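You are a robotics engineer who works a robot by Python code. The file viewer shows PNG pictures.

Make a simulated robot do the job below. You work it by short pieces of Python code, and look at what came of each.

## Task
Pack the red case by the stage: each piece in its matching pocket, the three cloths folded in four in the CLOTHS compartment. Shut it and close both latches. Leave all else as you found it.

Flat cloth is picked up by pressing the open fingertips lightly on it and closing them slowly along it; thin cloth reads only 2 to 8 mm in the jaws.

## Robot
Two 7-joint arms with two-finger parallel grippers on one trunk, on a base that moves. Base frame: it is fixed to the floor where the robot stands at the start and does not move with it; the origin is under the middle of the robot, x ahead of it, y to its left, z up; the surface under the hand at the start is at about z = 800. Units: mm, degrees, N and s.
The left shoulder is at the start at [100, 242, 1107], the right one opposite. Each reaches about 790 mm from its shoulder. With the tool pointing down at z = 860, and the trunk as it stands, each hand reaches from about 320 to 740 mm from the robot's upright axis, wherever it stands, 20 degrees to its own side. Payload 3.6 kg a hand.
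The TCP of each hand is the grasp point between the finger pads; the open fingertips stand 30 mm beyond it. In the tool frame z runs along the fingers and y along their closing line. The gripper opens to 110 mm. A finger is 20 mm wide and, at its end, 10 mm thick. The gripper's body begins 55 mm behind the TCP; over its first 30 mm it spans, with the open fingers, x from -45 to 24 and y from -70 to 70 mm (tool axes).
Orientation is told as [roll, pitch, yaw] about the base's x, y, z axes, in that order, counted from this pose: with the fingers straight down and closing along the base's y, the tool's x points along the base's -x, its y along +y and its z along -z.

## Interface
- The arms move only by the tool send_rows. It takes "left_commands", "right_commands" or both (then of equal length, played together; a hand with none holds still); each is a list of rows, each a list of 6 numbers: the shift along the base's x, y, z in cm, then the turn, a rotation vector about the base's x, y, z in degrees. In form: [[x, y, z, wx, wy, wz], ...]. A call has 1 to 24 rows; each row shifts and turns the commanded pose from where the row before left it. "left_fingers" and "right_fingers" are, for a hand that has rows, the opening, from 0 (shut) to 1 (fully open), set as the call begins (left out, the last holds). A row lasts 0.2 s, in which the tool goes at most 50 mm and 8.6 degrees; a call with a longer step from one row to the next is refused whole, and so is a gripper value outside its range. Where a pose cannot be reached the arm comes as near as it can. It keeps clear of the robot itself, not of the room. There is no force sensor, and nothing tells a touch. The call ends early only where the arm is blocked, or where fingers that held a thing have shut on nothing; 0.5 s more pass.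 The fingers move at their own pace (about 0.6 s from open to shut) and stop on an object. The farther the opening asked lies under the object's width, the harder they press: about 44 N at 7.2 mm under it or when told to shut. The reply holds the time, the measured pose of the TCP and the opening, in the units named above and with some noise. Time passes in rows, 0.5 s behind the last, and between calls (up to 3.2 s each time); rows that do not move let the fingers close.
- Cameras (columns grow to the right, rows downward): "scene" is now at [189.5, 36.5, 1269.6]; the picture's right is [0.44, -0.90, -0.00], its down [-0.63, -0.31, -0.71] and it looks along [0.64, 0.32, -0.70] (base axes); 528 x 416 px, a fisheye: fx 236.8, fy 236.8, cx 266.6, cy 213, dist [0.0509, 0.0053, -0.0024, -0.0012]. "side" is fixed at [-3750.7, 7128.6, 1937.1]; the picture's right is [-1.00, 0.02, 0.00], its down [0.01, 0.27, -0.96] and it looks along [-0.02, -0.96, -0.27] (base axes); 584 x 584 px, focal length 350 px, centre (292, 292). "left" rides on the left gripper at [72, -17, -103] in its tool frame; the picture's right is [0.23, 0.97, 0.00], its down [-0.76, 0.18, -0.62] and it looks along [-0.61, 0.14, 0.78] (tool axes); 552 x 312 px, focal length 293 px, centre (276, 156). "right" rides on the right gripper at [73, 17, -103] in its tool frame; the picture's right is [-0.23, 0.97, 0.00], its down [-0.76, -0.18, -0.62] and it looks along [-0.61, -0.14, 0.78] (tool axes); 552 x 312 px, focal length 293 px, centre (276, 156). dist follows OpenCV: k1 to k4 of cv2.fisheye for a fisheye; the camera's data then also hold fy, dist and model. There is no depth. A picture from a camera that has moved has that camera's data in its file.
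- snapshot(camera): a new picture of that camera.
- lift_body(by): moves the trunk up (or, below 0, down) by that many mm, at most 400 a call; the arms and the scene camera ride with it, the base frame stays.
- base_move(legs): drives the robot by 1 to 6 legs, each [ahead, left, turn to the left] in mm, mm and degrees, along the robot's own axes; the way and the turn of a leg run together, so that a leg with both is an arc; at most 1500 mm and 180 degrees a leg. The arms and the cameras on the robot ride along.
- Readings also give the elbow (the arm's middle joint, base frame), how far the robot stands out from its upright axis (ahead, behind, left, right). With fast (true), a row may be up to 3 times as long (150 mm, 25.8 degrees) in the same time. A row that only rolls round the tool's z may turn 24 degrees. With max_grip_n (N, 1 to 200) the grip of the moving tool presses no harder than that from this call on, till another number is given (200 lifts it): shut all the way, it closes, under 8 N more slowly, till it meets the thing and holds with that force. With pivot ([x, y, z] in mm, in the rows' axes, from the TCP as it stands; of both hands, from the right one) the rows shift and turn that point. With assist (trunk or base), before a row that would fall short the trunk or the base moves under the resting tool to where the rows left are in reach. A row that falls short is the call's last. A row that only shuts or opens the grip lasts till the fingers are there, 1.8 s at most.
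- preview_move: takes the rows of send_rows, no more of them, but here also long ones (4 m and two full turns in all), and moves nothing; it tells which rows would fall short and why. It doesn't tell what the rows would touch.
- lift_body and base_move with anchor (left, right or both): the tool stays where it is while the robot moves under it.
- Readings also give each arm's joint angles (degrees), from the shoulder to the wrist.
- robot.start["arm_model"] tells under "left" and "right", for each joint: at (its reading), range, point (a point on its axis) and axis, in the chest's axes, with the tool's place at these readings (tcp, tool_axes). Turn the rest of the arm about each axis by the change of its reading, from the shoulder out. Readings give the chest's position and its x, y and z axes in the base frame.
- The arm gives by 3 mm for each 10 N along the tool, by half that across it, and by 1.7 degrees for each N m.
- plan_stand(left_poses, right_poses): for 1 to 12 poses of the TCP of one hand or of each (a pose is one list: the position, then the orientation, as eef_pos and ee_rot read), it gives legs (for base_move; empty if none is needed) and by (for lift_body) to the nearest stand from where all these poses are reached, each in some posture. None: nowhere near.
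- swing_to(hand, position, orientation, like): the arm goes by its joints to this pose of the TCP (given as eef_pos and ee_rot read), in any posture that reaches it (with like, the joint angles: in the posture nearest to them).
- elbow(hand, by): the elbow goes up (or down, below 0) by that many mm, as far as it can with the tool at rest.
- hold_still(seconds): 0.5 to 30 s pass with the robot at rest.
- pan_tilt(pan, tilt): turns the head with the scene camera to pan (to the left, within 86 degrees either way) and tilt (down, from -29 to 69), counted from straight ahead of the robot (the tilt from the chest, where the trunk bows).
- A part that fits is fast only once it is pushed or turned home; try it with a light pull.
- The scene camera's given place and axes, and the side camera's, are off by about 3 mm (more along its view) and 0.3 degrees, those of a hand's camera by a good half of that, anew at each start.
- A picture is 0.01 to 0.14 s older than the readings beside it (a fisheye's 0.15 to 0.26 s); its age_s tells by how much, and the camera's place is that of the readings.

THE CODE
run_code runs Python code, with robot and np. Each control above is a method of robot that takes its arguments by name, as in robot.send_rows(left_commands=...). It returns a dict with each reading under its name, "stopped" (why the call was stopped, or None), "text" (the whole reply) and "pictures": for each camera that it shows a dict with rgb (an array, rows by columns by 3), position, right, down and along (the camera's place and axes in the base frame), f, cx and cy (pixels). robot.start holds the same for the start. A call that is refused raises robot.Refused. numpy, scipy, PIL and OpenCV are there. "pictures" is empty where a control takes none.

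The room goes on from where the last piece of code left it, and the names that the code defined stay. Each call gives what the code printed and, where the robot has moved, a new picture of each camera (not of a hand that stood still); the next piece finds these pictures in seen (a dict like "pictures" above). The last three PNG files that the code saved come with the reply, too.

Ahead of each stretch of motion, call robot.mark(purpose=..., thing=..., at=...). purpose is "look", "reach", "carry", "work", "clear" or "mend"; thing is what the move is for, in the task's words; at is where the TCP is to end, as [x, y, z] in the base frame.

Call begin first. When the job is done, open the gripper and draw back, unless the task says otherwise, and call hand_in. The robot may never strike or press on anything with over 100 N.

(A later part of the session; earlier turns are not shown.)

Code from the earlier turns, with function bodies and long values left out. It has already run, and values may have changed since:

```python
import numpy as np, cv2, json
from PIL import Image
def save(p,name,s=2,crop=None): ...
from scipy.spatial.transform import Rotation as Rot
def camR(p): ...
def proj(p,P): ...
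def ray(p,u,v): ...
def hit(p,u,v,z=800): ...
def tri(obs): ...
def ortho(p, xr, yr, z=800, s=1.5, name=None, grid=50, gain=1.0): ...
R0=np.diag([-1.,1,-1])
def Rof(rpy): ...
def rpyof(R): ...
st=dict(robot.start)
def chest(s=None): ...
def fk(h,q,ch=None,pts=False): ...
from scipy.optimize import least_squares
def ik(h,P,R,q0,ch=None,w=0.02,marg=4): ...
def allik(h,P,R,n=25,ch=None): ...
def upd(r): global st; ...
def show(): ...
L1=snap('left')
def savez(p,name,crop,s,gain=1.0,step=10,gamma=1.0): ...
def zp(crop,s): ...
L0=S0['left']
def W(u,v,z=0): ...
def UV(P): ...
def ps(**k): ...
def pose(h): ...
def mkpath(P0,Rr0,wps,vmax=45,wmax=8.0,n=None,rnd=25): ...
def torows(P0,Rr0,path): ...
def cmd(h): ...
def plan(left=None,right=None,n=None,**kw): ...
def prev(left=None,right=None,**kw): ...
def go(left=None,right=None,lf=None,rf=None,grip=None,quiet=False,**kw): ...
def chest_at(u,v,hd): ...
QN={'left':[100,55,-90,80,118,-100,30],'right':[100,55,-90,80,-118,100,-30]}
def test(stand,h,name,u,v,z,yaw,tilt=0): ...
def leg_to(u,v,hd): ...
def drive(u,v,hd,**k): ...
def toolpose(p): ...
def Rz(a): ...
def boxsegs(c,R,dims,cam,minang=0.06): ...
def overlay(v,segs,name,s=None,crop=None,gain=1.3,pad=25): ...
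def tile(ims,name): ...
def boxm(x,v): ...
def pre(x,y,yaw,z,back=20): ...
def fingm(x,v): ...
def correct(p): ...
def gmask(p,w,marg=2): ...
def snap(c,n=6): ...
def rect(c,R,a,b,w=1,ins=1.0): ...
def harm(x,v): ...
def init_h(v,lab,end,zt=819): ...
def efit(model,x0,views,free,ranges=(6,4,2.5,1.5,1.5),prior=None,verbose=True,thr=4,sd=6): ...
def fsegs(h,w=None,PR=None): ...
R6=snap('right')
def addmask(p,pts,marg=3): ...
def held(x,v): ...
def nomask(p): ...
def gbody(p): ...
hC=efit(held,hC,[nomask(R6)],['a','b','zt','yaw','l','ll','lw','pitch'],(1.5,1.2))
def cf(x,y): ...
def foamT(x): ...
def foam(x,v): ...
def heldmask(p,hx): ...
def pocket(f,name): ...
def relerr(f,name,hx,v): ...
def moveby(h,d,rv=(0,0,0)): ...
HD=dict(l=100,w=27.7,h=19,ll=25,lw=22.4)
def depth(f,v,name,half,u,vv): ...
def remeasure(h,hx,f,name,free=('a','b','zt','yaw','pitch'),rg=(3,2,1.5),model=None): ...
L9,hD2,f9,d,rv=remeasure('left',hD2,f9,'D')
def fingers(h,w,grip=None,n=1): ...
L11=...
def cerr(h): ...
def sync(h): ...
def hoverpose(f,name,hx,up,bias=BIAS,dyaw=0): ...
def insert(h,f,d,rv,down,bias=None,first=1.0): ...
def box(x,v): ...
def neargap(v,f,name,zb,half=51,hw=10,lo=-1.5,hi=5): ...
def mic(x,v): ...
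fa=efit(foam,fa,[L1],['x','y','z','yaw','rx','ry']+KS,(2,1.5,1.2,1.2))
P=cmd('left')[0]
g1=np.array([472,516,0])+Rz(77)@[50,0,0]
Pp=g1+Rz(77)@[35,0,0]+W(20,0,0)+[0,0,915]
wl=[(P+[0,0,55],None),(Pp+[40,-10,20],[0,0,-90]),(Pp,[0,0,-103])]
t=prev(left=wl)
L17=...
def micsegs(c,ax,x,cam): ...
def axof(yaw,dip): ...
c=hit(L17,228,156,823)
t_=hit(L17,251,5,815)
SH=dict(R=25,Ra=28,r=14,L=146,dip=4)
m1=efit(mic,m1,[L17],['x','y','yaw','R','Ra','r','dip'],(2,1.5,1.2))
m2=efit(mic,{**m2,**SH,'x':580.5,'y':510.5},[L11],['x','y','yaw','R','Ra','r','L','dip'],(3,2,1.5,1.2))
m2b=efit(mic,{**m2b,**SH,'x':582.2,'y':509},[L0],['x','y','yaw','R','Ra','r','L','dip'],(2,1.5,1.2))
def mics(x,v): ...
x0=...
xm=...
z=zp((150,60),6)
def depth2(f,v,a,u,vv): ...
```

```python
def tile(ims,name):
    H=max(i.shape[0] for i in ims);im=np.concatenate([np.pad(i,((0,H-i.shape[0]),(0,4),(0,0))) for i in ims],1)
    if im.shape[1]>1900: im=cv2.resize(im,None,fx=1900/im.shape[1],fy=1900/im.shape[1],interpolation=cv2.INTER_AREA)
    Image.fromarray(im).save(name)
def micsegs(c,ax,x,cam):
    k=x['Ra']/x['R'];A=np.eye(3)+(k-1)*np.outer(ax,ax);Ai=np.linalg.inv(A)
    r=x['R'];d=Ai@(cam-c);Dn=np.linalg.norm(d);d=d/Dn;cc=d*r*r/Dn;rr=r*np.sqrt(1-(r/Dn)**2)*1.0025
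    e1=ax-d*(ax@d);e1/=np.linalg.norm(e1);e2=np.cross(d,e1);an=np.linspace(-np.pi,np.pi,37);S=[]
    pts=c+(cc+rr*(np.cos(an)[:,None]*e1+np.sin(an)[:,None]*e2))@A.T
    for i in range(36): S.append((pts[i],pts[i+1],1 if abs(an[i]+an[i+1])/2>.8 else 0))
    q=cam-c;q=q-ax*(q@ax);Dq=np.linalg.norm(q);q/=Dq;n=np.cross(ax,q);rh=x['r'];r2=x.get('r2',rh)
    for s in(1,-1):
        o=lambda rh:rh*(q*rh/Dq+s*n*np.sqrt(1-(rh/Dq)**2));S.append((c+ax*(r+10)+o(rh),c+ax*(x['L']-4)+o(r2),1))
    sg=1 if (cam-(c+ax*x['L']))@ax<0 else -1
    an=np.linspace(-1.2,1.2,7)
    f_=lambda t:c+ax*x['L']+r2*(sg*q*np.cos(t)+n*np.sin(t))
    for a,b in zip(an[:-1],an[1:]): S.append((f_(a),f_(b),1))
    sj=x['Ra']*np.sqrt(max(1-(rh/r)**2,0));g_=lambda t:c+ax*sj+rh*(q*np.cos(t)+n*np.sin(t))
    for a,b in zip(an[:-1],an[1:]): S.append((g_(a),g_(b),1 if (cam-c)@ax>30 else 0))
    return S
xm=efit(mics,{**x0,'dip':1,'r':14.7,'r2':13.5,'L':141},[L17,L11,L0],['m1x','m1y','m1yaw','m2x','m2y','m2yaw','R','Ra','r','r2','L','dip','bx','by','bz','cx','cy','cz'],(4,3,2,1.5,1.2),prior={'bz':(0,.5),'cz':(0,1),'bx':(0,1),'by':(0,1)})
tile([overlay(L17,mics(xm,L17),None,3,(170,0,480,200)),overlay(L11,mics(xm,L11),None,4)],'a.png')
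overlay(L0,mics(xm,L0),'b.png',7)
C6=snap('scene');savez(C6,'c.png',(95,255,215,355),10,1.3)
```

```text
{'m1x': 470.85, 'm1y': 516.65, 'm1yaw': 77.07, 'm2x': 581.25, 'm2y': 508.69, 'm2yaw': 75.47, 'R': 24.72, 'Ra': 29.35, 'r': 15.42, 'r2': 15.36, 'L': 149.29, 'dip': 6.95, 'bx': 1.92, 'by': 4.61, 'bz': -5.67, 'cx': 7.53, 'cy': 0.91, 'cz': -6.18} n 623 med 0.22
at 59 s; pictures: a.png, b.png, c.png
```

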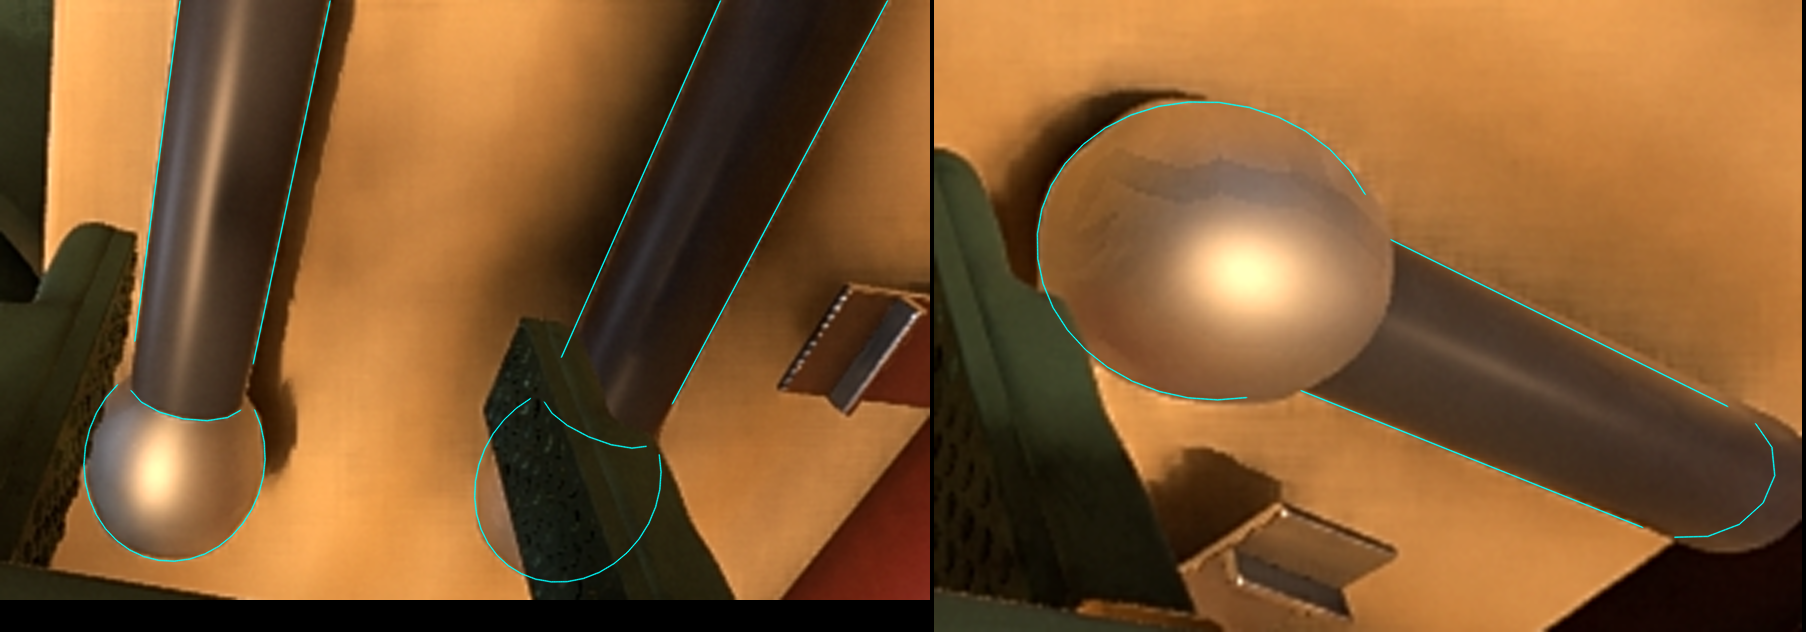

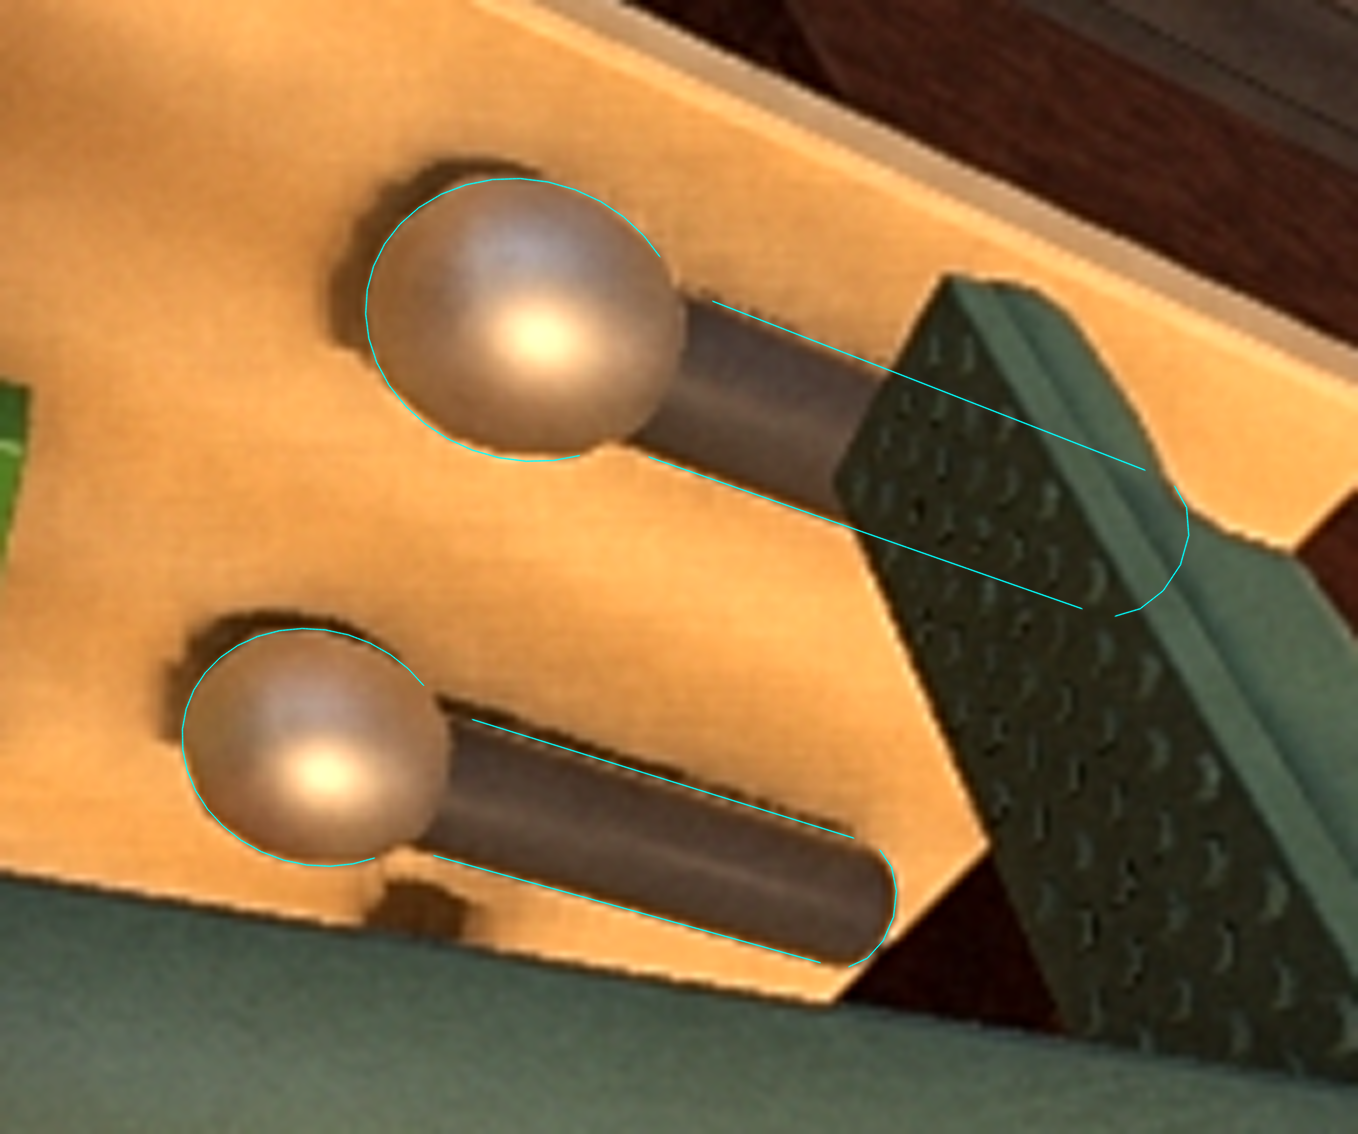

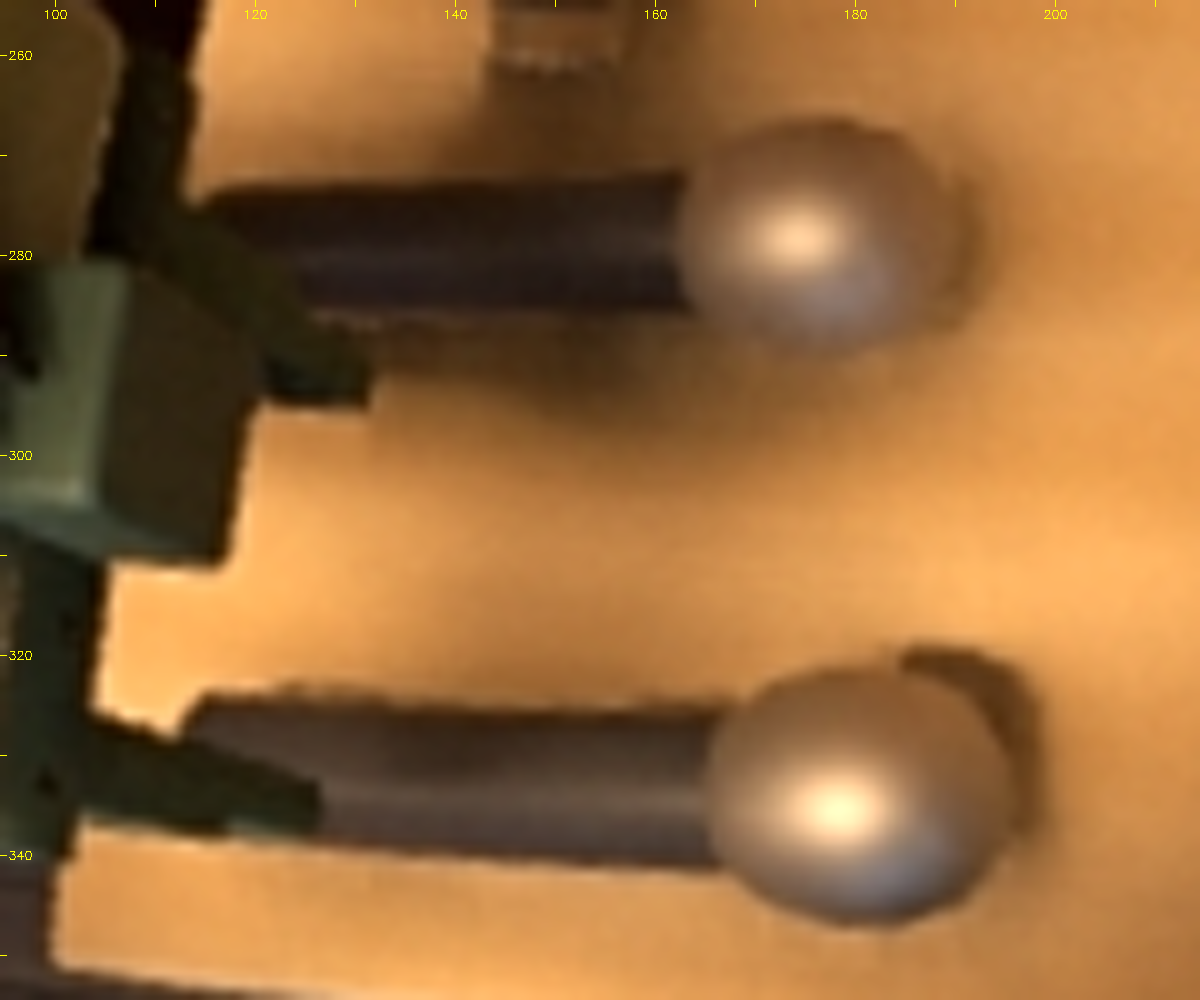

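```python
sync('left')
ax=axof(77.1,4);g1=np.array([471,517,823])+ax*50
def micgrip(yaw,dip): return Rz(yaw)@Rot.from_euler('y',-dip,degrees=True).as_matrix()@R0   # yaw = direction toward the head
Rg=micgrip(77.1-180,4);Pg=g1-Rg[:,2]*28
wl=[(Pg+W(4,0,22),Rg),(Pg,None)]
t=prev(left=wl)
if 'short' not in t:
    go(left=wl,lf=50,vmax=30)
    L18=snap('left')
    m1=efit(mic,{**m1,'L':146,'z':825,'x':471.5,'y':518.5,'r':14.9},[L17,L18],['x','y','z','yaw','R','Ra','r','dip'],(6,4,3,2,1.5,1.2))
    tile([overlay(L17,mic(m1,L17),None,4,(170,0,300,200)),overlay(L18,mic(m1,L18),None,4,(170,0,400,220))],'a.png')
```

```text
4 every row is in reach
left [483.1, 566.6, 847.3] [0.0, -3.8, -103.1] err [ 0.5 -0.9 -0.1] w 50.3 q [85, 39, -92, 144, 108, -110, 23] t 61.4
{'x': 472.72, 'y': 522.94, 'z': 830.68, 'yaw': 77.24, 'R': 23.1, 'Ra': 28.86, 'r': 14.45, 'dip': 5.15} n 435 med 0.38
at 61 s; pictures: scene, left, side, a.png
```

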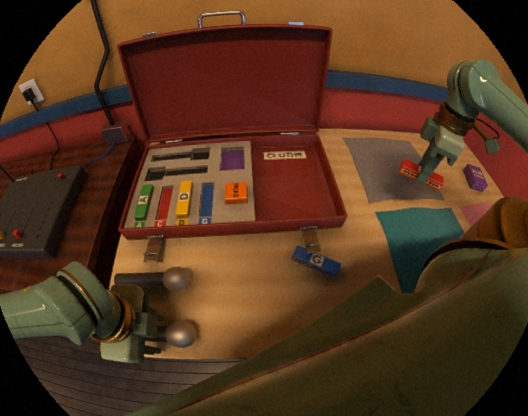

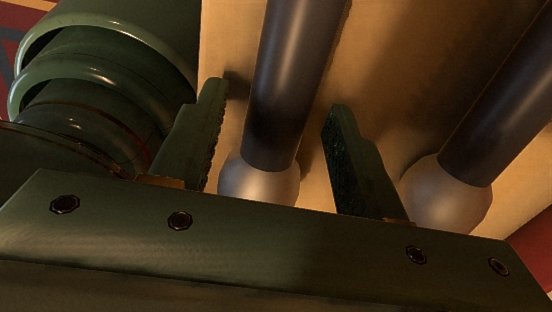

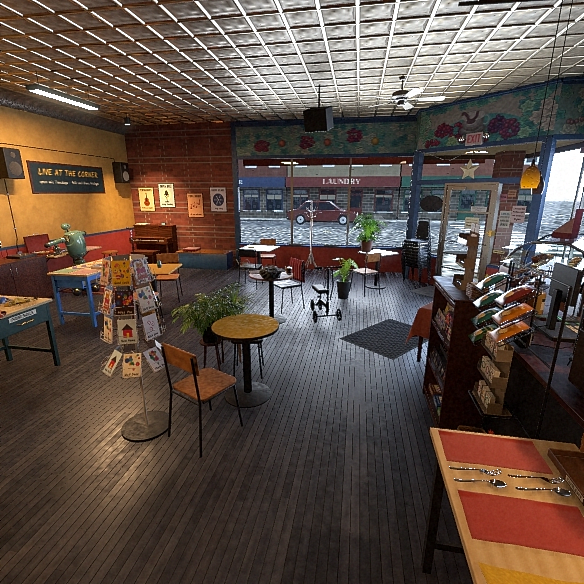

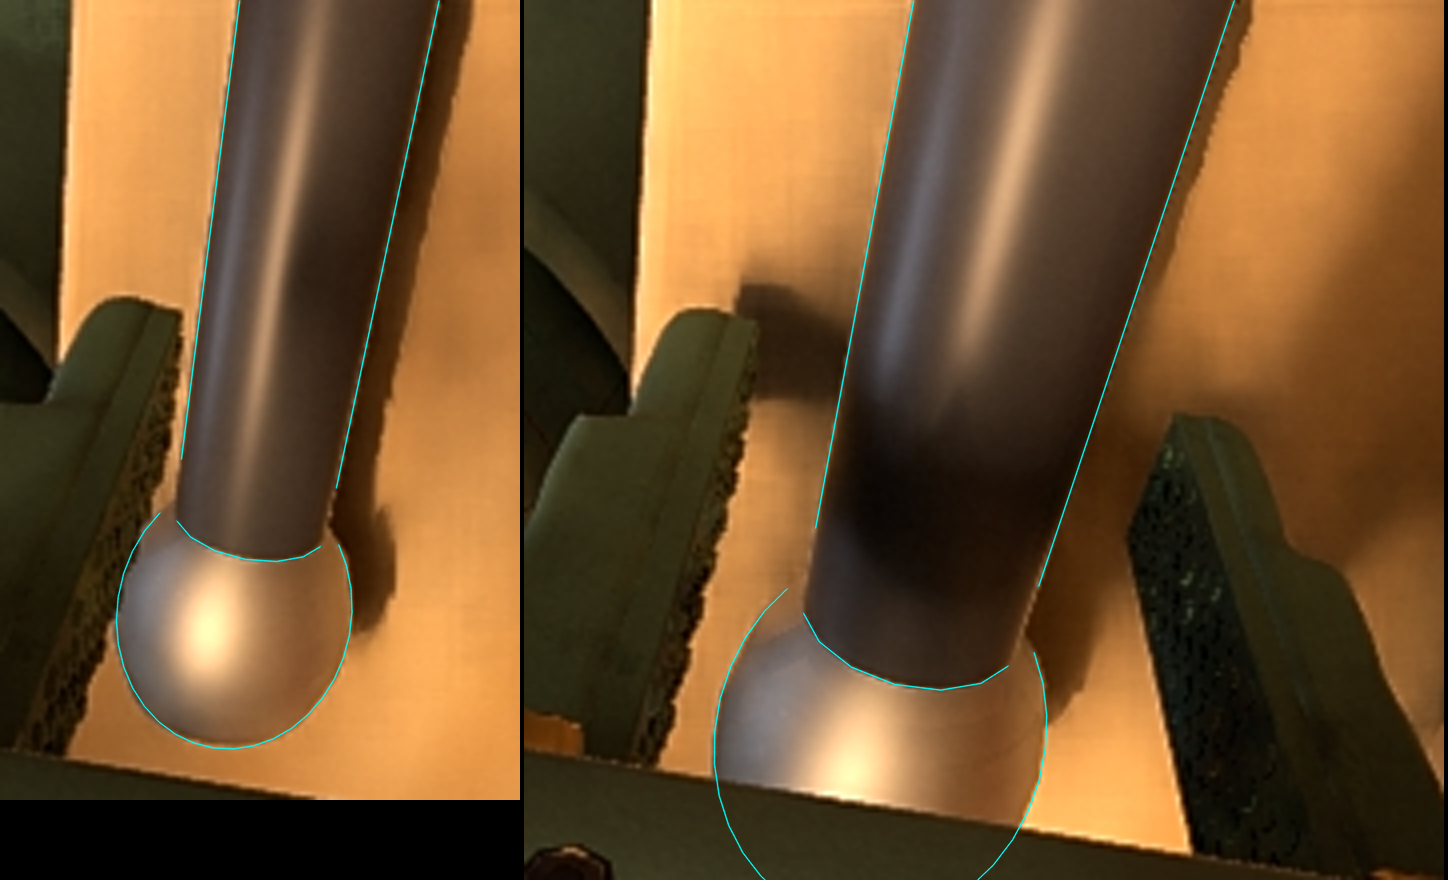

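```python
go(left=[moveby('left',[0,0,2.5])],lf=0,grip=35,n=5)
L19=snap('left')
def heldmic(x,v):
    P,R=toolpose(v);Rt=R@R0;return micsegs(P+Rt@[x['a'],x['b'],x['z']],Rt@axof(180+x['yaw'],x['dip']),x,v['position'])
w=st['left_grip_width'];print(w)
hm=efit(heldmic,dict(a=43,b=.3,z=-22,yaw=0,dip=1,R=23.5,Ra=28.5,r=14.5,L=146),[L19],['a','b','z','yaw','dip'],(5,3,2,1.5))
overlay(L19,heldmic(hm,L19),'a.png',4,(170,0,400,220))
P=cmd('left')[0]
wl=[(P+W(12,0,25),None),(P+W(25,35,85),None)]
prev(left=wl)
BIASR=np.array([2.25,0.0,0])
hC=efit(held,{**hC,**HD,'pitch':0},[nomask(R6)],['a','b','zt','yaw','pitch'],(2,1.5,1.2))
Ph,Rh=hoverpose(f9,'C',hC,14,BIASR)
wr=[(W(650,380,985),[0,0,0]),(Ph+[0,-10,35],Rh),(Ph,None)]
prev(right=wr)
```

```text
left [483.3, 566.4, 849.5] [-0.1, -4.0, -103.2] err [ 0.7 -1.1 -0.4] w 28.6 q [86, 39, -91, 144, 109, -110, 23] t 62.4
28.6
{'a': 42.12, 'b': -0.74, 'z': -22.71, 'yaw': -0.13, 'dip': -4.08} n 140 med 0.24
4 every row is in reach
{'a': 0.74, 'b': -0.43, 'zt': -20.86, 'yaw': -0.19, 'pitch': -0.21} n 225 med 0.07
15 every row is in reach
at 62 s; pictures: scene, left, side, a.png
```

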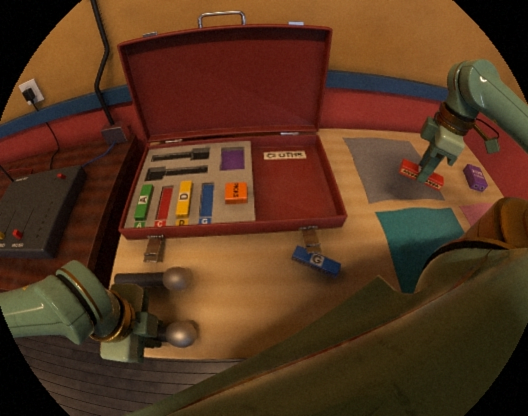

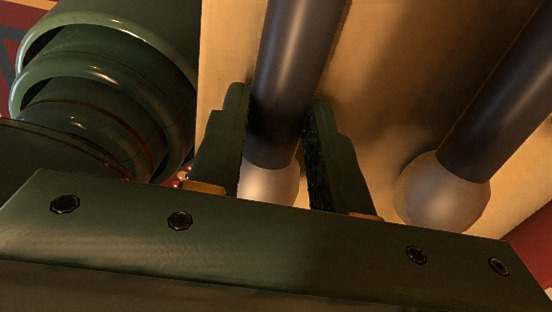

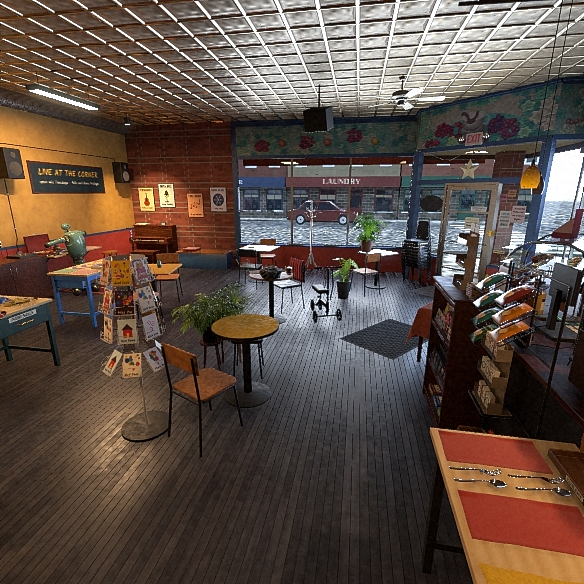

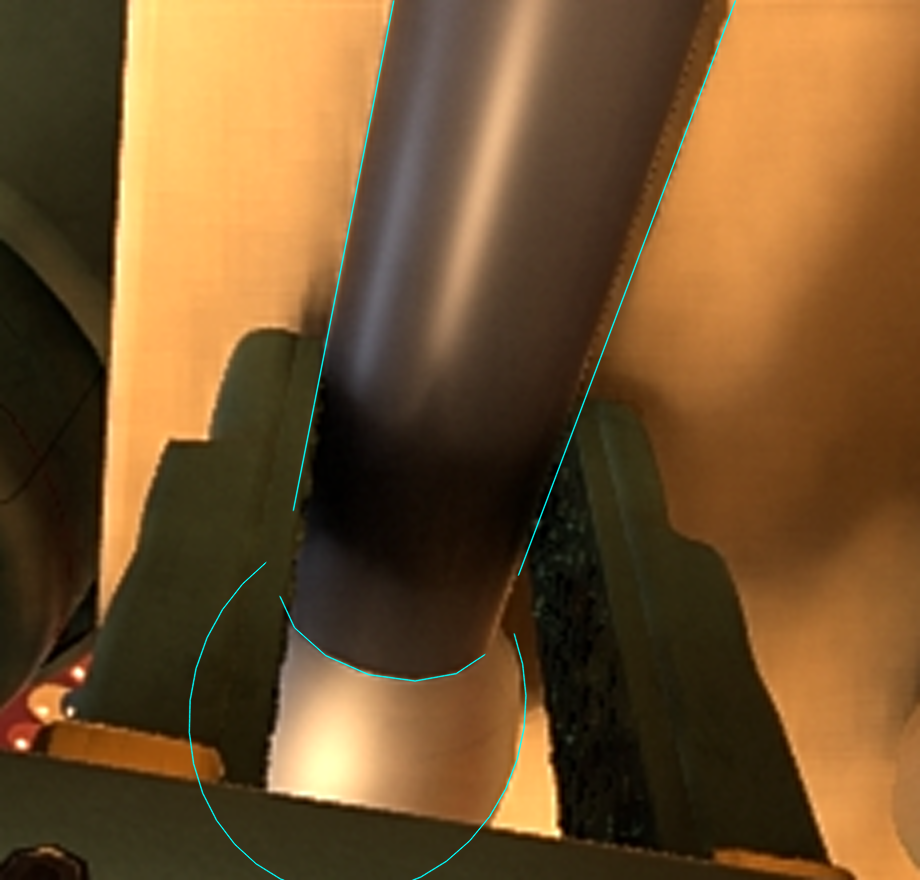

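```python
Ph,Rh=hoverpose(f9,'C',hC,19,BIASR)
wr=[(W(650,380,985),[0,0,0]),(Ph+[0,-10,30],Rh),(Ph,None)]
t=prev(left=wl,right=wr)
robot.mark(purpose='carry',thing='harmonica C',at=Ph.tolist())
if 'short' not in t:
    go(left=wl,right=wr)
    v=snap('right');overlay(v,foam(f9,v),'a.png',2.8,(0,0,552,240))
    L20=snap('left')
    hm=efit(heldmic,dict(a=43,b=.3,z=-22,yaw=0,dip=1,R=24,Ra=28.5,r=15,L=146),[L20],['a','b','z','yaw','dip'],(3,2,1.5))
    overlay(L20,heldmic(hm,L20),'b.png',4,(170,0,400,220))
```

```text
15 every row is in reach
left [514.5, 596.0, 935.2] [-0.2, -3.7, -103.3] err [ 0.5 -0.9  0.3] w 28.6 q [101, 44, -84, 140, 130, -111, 16] t 66.5
right [777.0, 514.4, 892.6] [-0.1, -0.2, -12.7] err [ 0.4 -2.1 -1.1] w 27.0 q [94, 6, -80, 69, 117, -115, 127] t 66.5
{'a': 48.8, 'b': 0.44, 'z': -27.77, 'yaw': 0.27, 'dip': 1.1} n 140 med 0.05
at 66 s; pictures: scene, right, left, side, a.png, b.png
```

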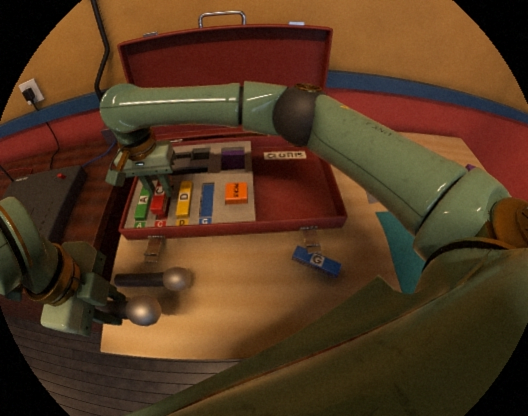

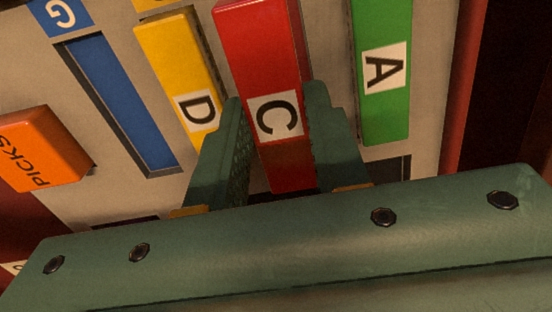

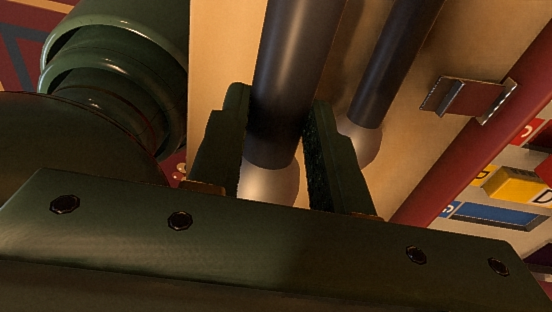

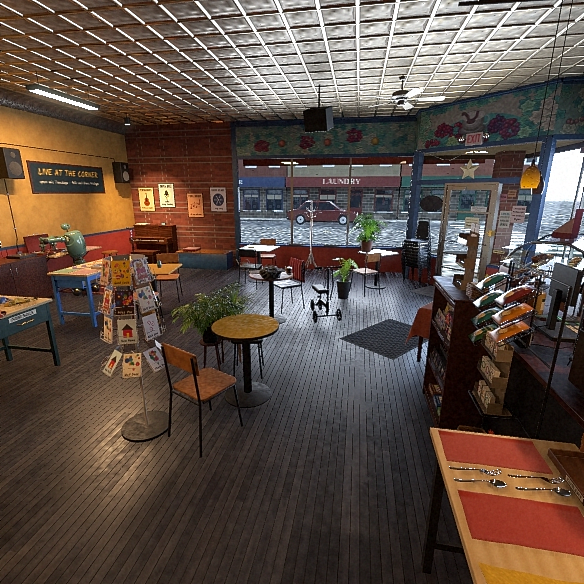

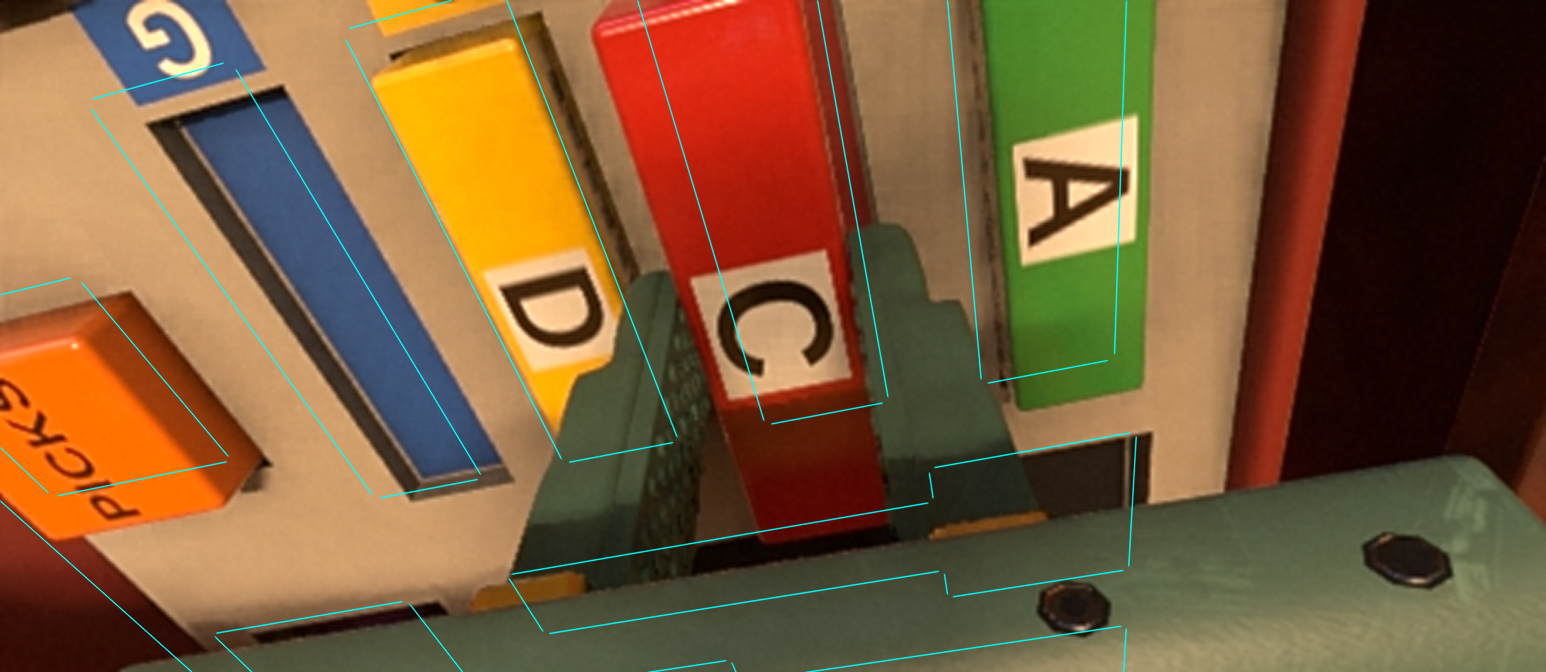

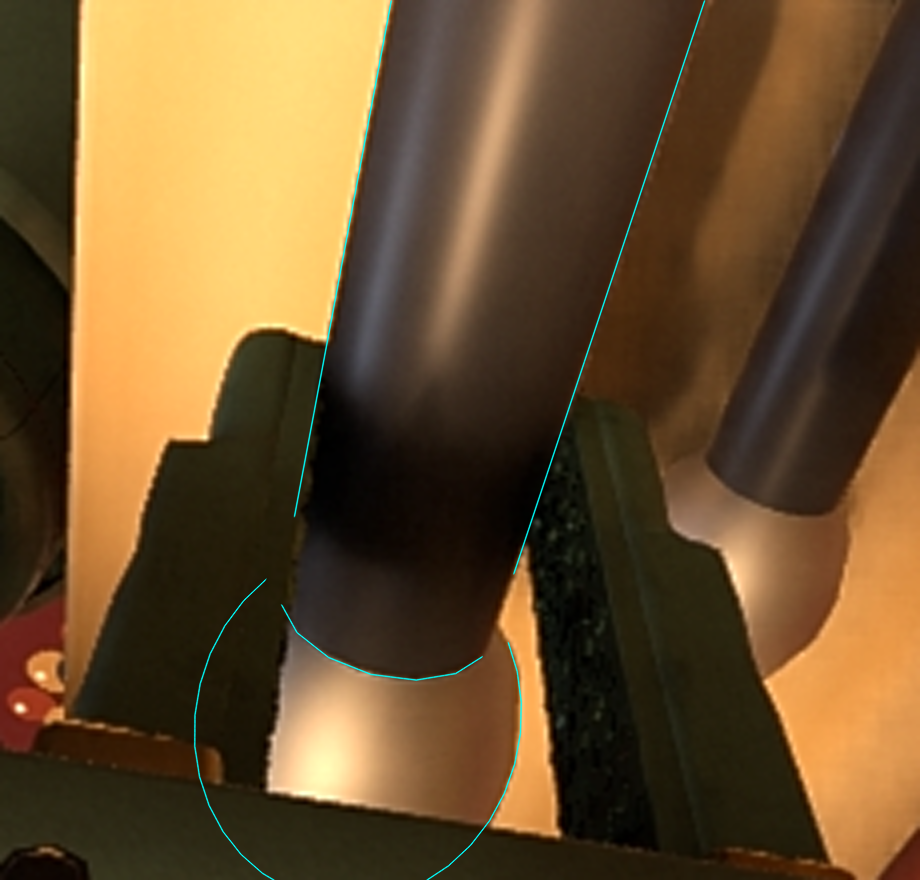

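```python
R7=v
def pnp_foam(f,v,pairs,free=('x','y','z','yaw')):
    def res(z):
        ff={**f,**dict(zip(free,z))};c,R=foamT(ff);return np.concatenate([proj(v,c+R@[a,b,0])-uv for (a,b),uv in pairs])
    r=least_squares(res,[f[k] for k in free]);print('pnp',r.x.round(1),np.abs(r.fun).max().round(1));return {**f,**dict(zip(free,r.x))}
SEAT={'D':(102,30,12),'A':(102,30,12),'O':(51,51,18)}
def seatmask(v,f):
    c,R=foamT(f)
    for k,(l,w,h) in SEAT.items():
        if k in('M1','M2'):
            s=-1 if k=='M1' else 1;p=pocket(f,k)
            addmask(v,[p+R@[sa*25,sb*28,z] for sa in(1,-1) for sb in(1,-1) for z in(0,25)],1)
            addmask(v,[p+R@[sa*15,s*b,z] for sa in(1,-1) for b in(0,148) for z in(0,20)],1)
        else: addmask(v,[pocket(f,k)+R@[sa*l/2,sb*w/2,z] for sa in(1,-1) for sb in(1,-1) for z in(0,h)],2)
z=zp((0,0),2.8);p_=f9['pitch']
fR=pnp_foam({**f9,'rx':0,'ry':0},R7,[((-51,-p_-15),z(148,124)),((-51,-p_+15),z(283,87)),((51,-p_+15),z(513,480)),((51,-p_-15),z(411,500)),((99.7-25.5,99.4+25.5),z(1152,432)),((135.7-46.1,-111+32),z(441,602))])
def remeasure(h,hx,f,name,free=('a','b','zt','yaw','pitch'),rg=(3,2,1.5),v=None):
    v=v or snap(h);v['mask2']=None
    hx=efit(held,hx,[nomask(v)],list(free),(2,1.5,1.2));heldmask(v,hx);seatmask(v,f)
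    f=efit(foam,f,[v],['x','y','z','yaw'],rg,verbose=False)
    f=efit(foam,f,[v],['x','y','z','yaw','rx','ry'],(1.5,1.2),prior={'rx':(f['rx'],.3),'ry':(f['ry'],.3)})
    d,rv=relerr(f,name,hx,v);return v,hx,f,d,rv
R7,hC,fR,d,rv=remeasure('right',hC,fR,'C',v=R7)
overlay(R7,foam(fR,R7),'a.png',2.8,(0,0,552,240))
```

```text
pnp [770.3 468.3 830.6 -12.1] 1.1
{'a': 0.81, 'b': -0.44, 'zt': -20.89, 'yaw': -0.17, 'pitch': -0.22} n 288 med 0.14
{'x': 770.23, 'y': 468.78, 'z': 830.92, 'yaw': -12.23, 'rx': -0.43, 'ry': -0.12} n 309 med 0.12
to go (along,across,up) [  1.59   6.53 -22.3 ] turn [-0.27  0.27  0.67]
at 66 s; pictures: a.png
```

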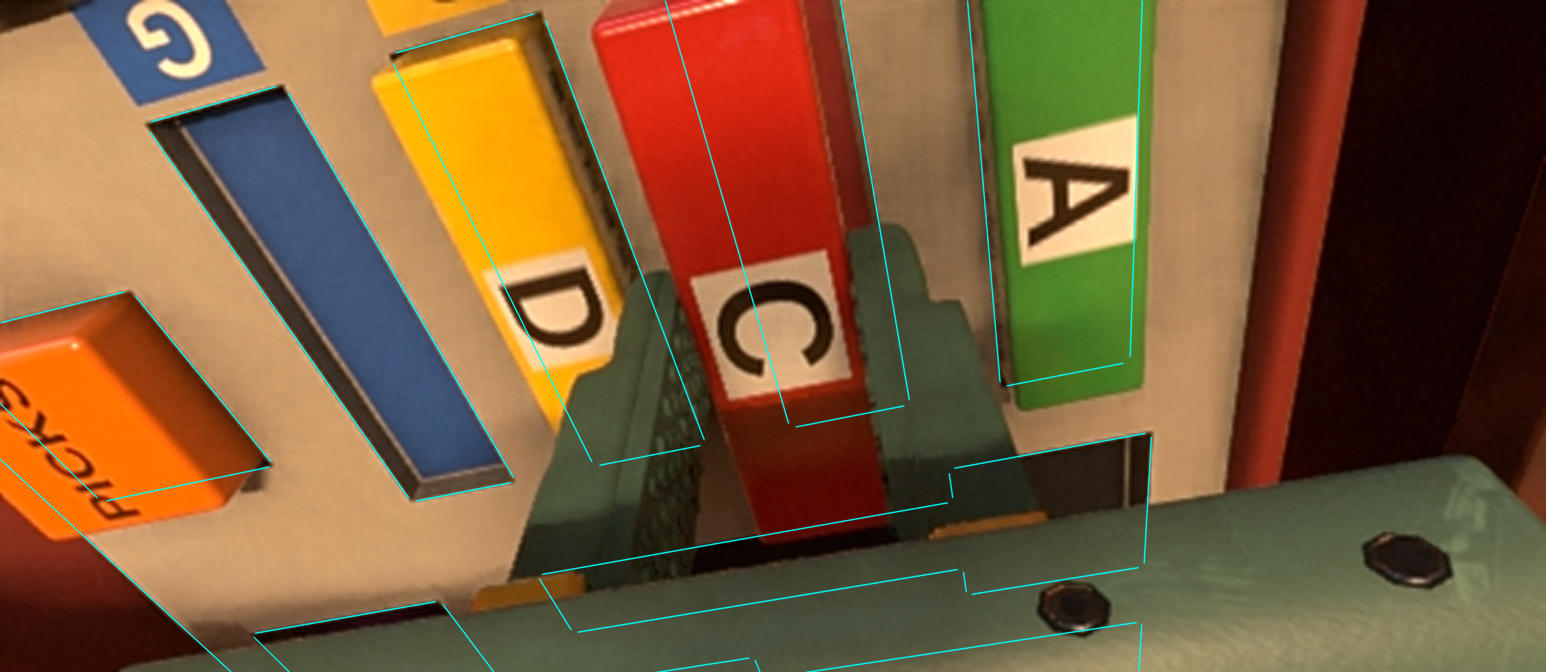

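```python
BIAS=np.array([1.9,0.1,0])
c,Rf=foamT(fR);e=d+Rf@BIAS
go(right=[moveby('right',[e[0],e[1],-6],[0,0,rv[2]]),moveby('right',e+[0,0,4.5],[0,0,rv[2]])],n=3,rnd=0)
R8,hC,fR,d,rv=remeasure('right',hC,fR,'C')
overlay(R8,foam(fR,R8),'a.png',2.8,(0,0,552,240))
```

```text
right [781.8, 519.2, 875.0] [-0.3, -0.2, -12.2] err [ 0.4 -2.9 -0.9] w 27.0 q [92, 4, -80, 65, 114, -114, 124] t 67.4
{'a': 0.64, 'b': -0.41, 'zt': -20.61, 'yaw': -0.44, 'pitch': 0.33} n 271 med 0.2
{'x': 770.1, 'y': 468.7, 'z': 830.56, 'yaw': -11.97, 'rx': -0.36, 'ry': -0.61} n 248 med 0.05
to go (along,across,up) [-2.14  0.48 -5.16] turn [-0.03 -0.83  0.66]
at 67 s; pictures: scene, right, side, a.png
```

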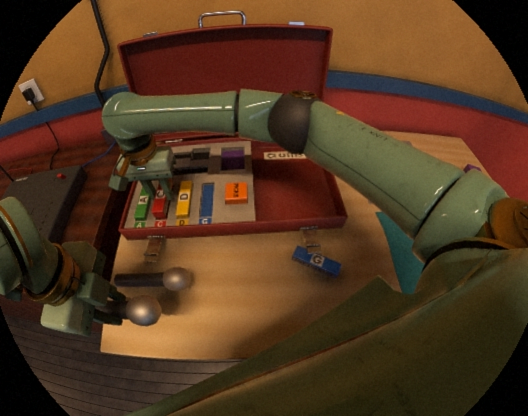

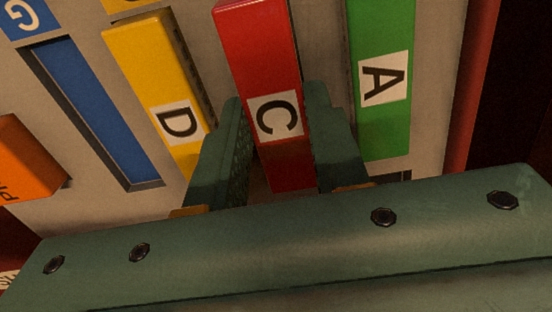

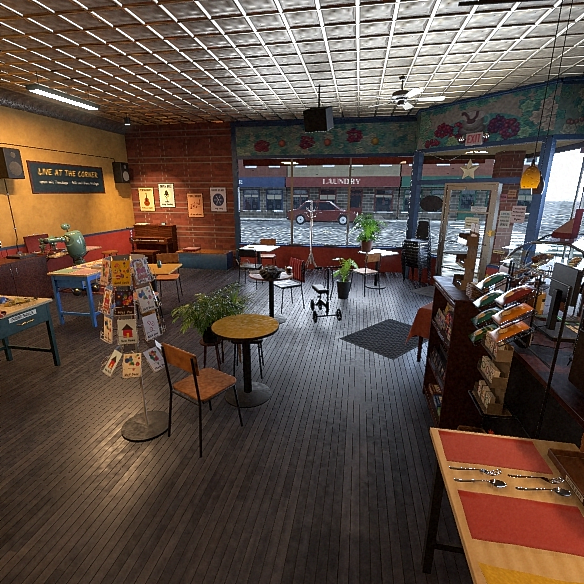

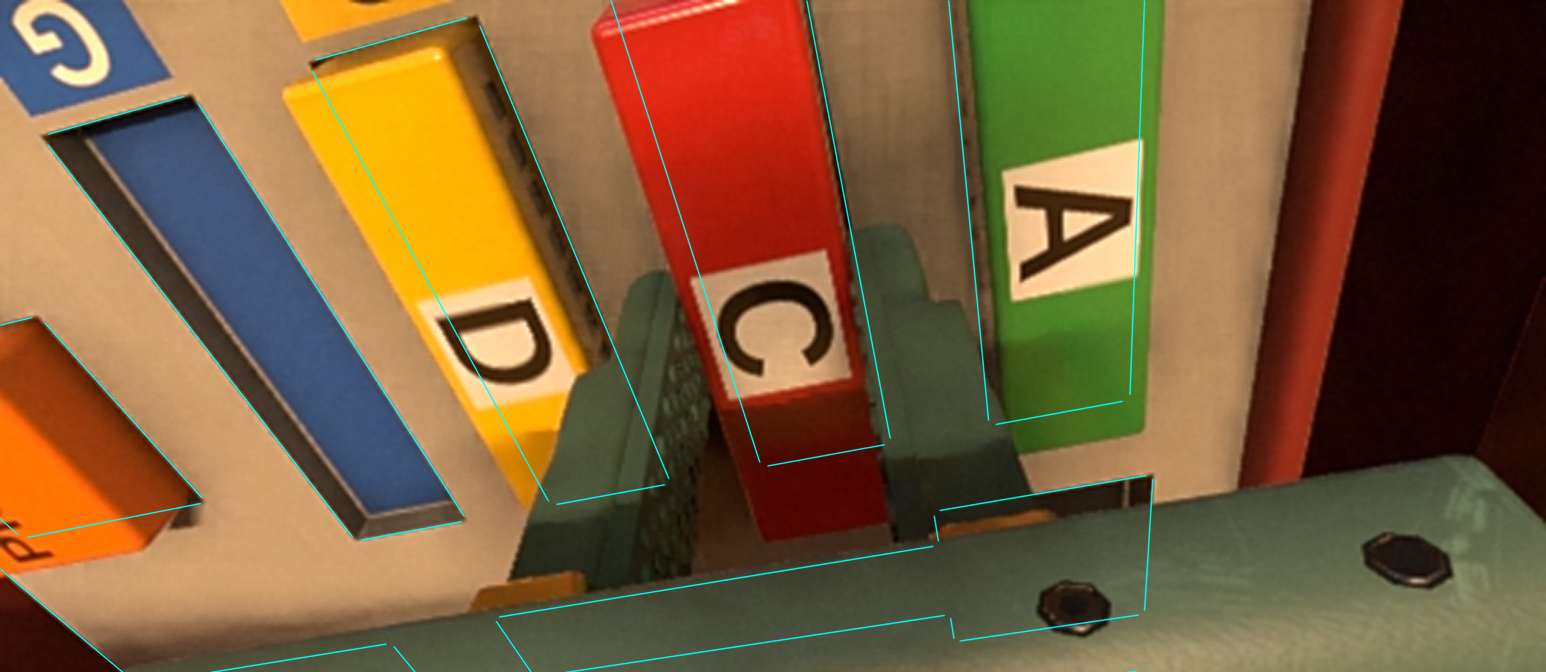

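```python
rv[2]=0.35
insert('right',fR,d,rv,13.0,np.array([2.0,0.1,0]))
R9,hC2,fR,d,rv=remeasure('right',hC,fR,'C')
savez(R9,'a.png',(160,0,400,200),4,1.4)
```

```text
corr [-0.09  0.55  0.  ]
[782.0, 520.1, 862.2] give [0.2 0.3 0.2]
{'a': 0.56, 'b': -0.4, 'zt': -20.46, 'yaw': -0.49, 'pitch': 0.33} n 291 med 0.22
{'x': 769.96, 'y': 468.79, 'z': 830.57, 'yaw': -12.0, 'rx': -0.36, 'ry': -0.56} n 233 med 0.04
to go (along,across,up) [-1.88 -0.39  7.35] turn [ 0.12 -0.86  0.19]
at 69 s; pictures: scene, right, side, a.png
```

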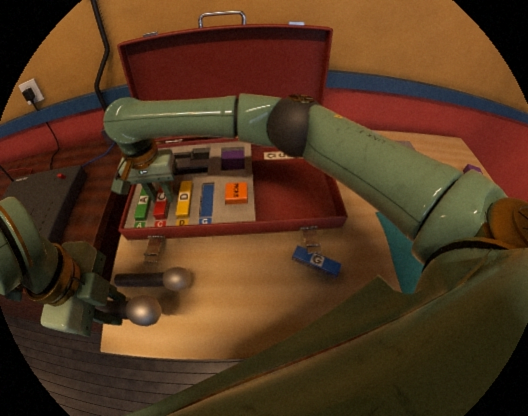

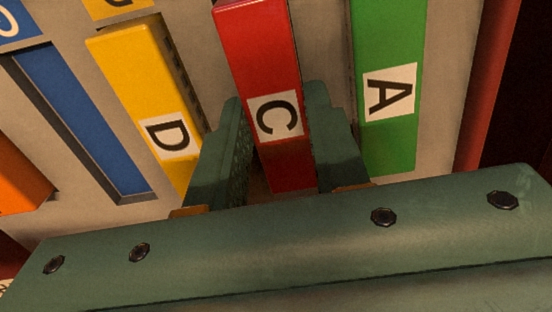

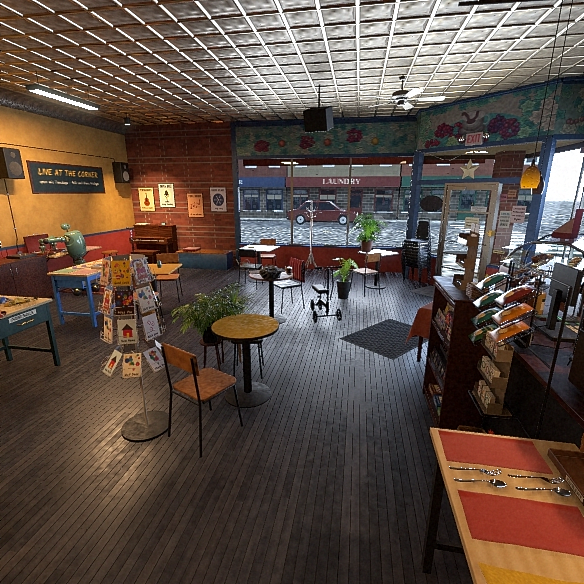

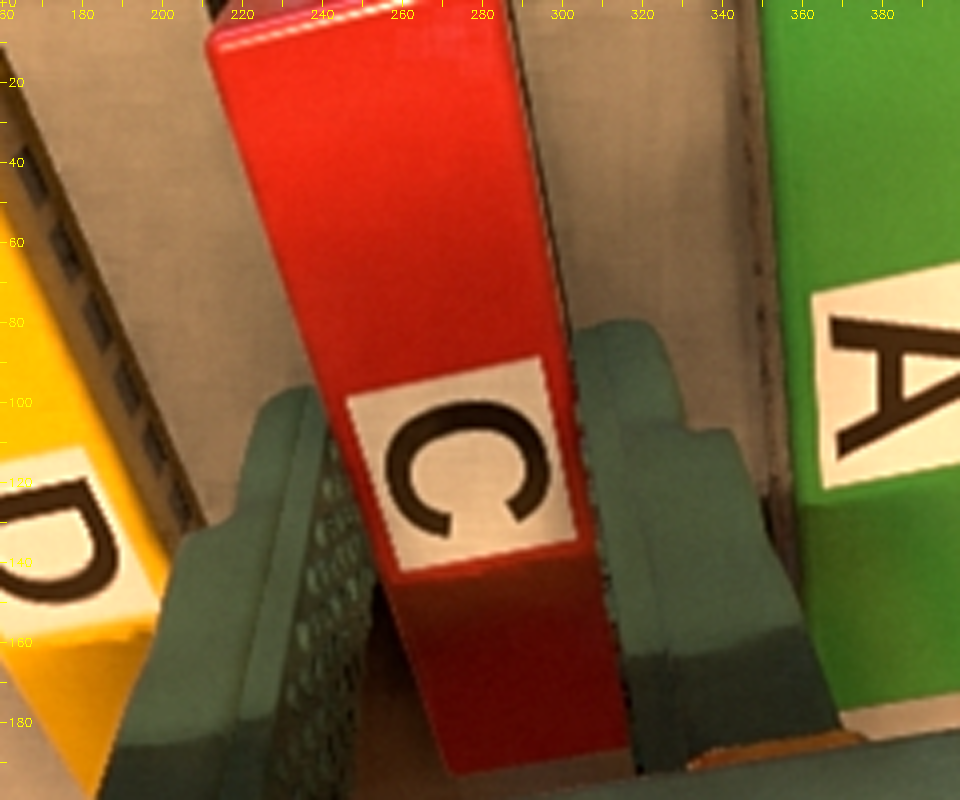

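```python
SEAT['C']=(102,30,12)
robot.mark(purpose='clear',thing='harmonica C',at=W(620,250,975).tolist())
fingers('right',39)
P=cmd('right')[0];wr=[(P+[0,0,60],None),(W(620,250,975),[0,0,20])]
t=prev(right=wr)
if 'short' not in t: go(right=wr)
print(st['left_grip_width'])
def testR(stand,h,name,P,R):
    q,ep,er=ik(h,np.array(P,float),R,QN[h],chest_at(*stand),w=0.03,marg=1);print(stand,h,name,q.round(0),round(ep,1),round(er,1))
c,Rf=foamT(f9)
for stand in ((130,269,-10),(135,255,-10),(135,280,-15)):
    testR(stand,'left','far',pocket(f9,'M2')+Rf@[0,48,36],Rof([0,0,-102.8]))
    testR(stand,'left','far hi',pocket(f9,'M2')+Rf@[0,48,90],Rof([0,0,-102.8]))
    testR(stand,'left','near',pocket(f9,'M1')+Rf@[0,-48,36],Rof([0,0,77.2]))
    testR(stand,'left','mic2',[592,558,915],Rof([0,0,-104]))
    testR(stand,'left','G',[531,213,900],Rof([0,0,46]))
```

```text
right w 39.1 [781.9, 519.9, 862.1] t 69.2
13 every row is in reach
right [657.6, 120.7, 975.8] [-0.1, -0.3, 19.8] err [ 0.4 -1.8  0.8] w 39.1 q [91, 86, -66, 134, 140, -122, 85] t 72.3
28.6
(130, 269, -10) left far [  94.   47.  -82.   48.  118. -106.  -47.] 0.0 0.0
(130, 269, -10) left far hi [ 100.   48.  -80.   49.  122. -115.  -42.] 0.0 0.0
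(130, 269, -10) left near [ 107.   63. -105.   72.  124.  -95.  136.] 0.0 0.0
(130, 269, -10) left mic2 [ 106.  115.  -93.  139.  125. -111.  -23.] 0.0 0.0
(130, 269, -10) left G [ 152.    9. -141.  137.  120.  -38.  171.] 0.1 0.0
(135, 255, -10) left far [  94.   49.  -82.   48.  118. -106.  -49.] 0.0 0.0
(135, 255, -10) left far hi [  99.   49.  -80.   49.  122. -115.  -44.] 0.0 0.0
(135, 255, -10) left near [ 106.   65. -104.   72.  124.  -95.  135.] 0.0 0.0
(135, 255, -10) left mic2 [ 107.  118.  -93.  138.  125. -112.  -26.] 0.0 0.0
(135, 255, -10) left G [ 154.    9. -143.  140.  118.  -36.  171.] 0.1 0.0
(135, 280, -15) left far [  93.   58.  -82.   60.  119. -105.  -42.] 0.0 0.0
(135, 280, -15) left far hi [  99.   59.  -81.   60.  124. -115.  -37.] 0.0 0.0
(135, 280, -15) left near [ 105.   73. -102.   80.  122.  -97.  140.] 0.0 0.0
(135, 280, -15) left mic2 [ 107.  126.  -93.  142.  126. -113.  -24.] 0.0 0.0
(135, 280, -15) left G [ 157.    5. -146.  141.  120.  -29.  171.] 0.2 0.1
at 72 s; pictures: scene, right, side
```

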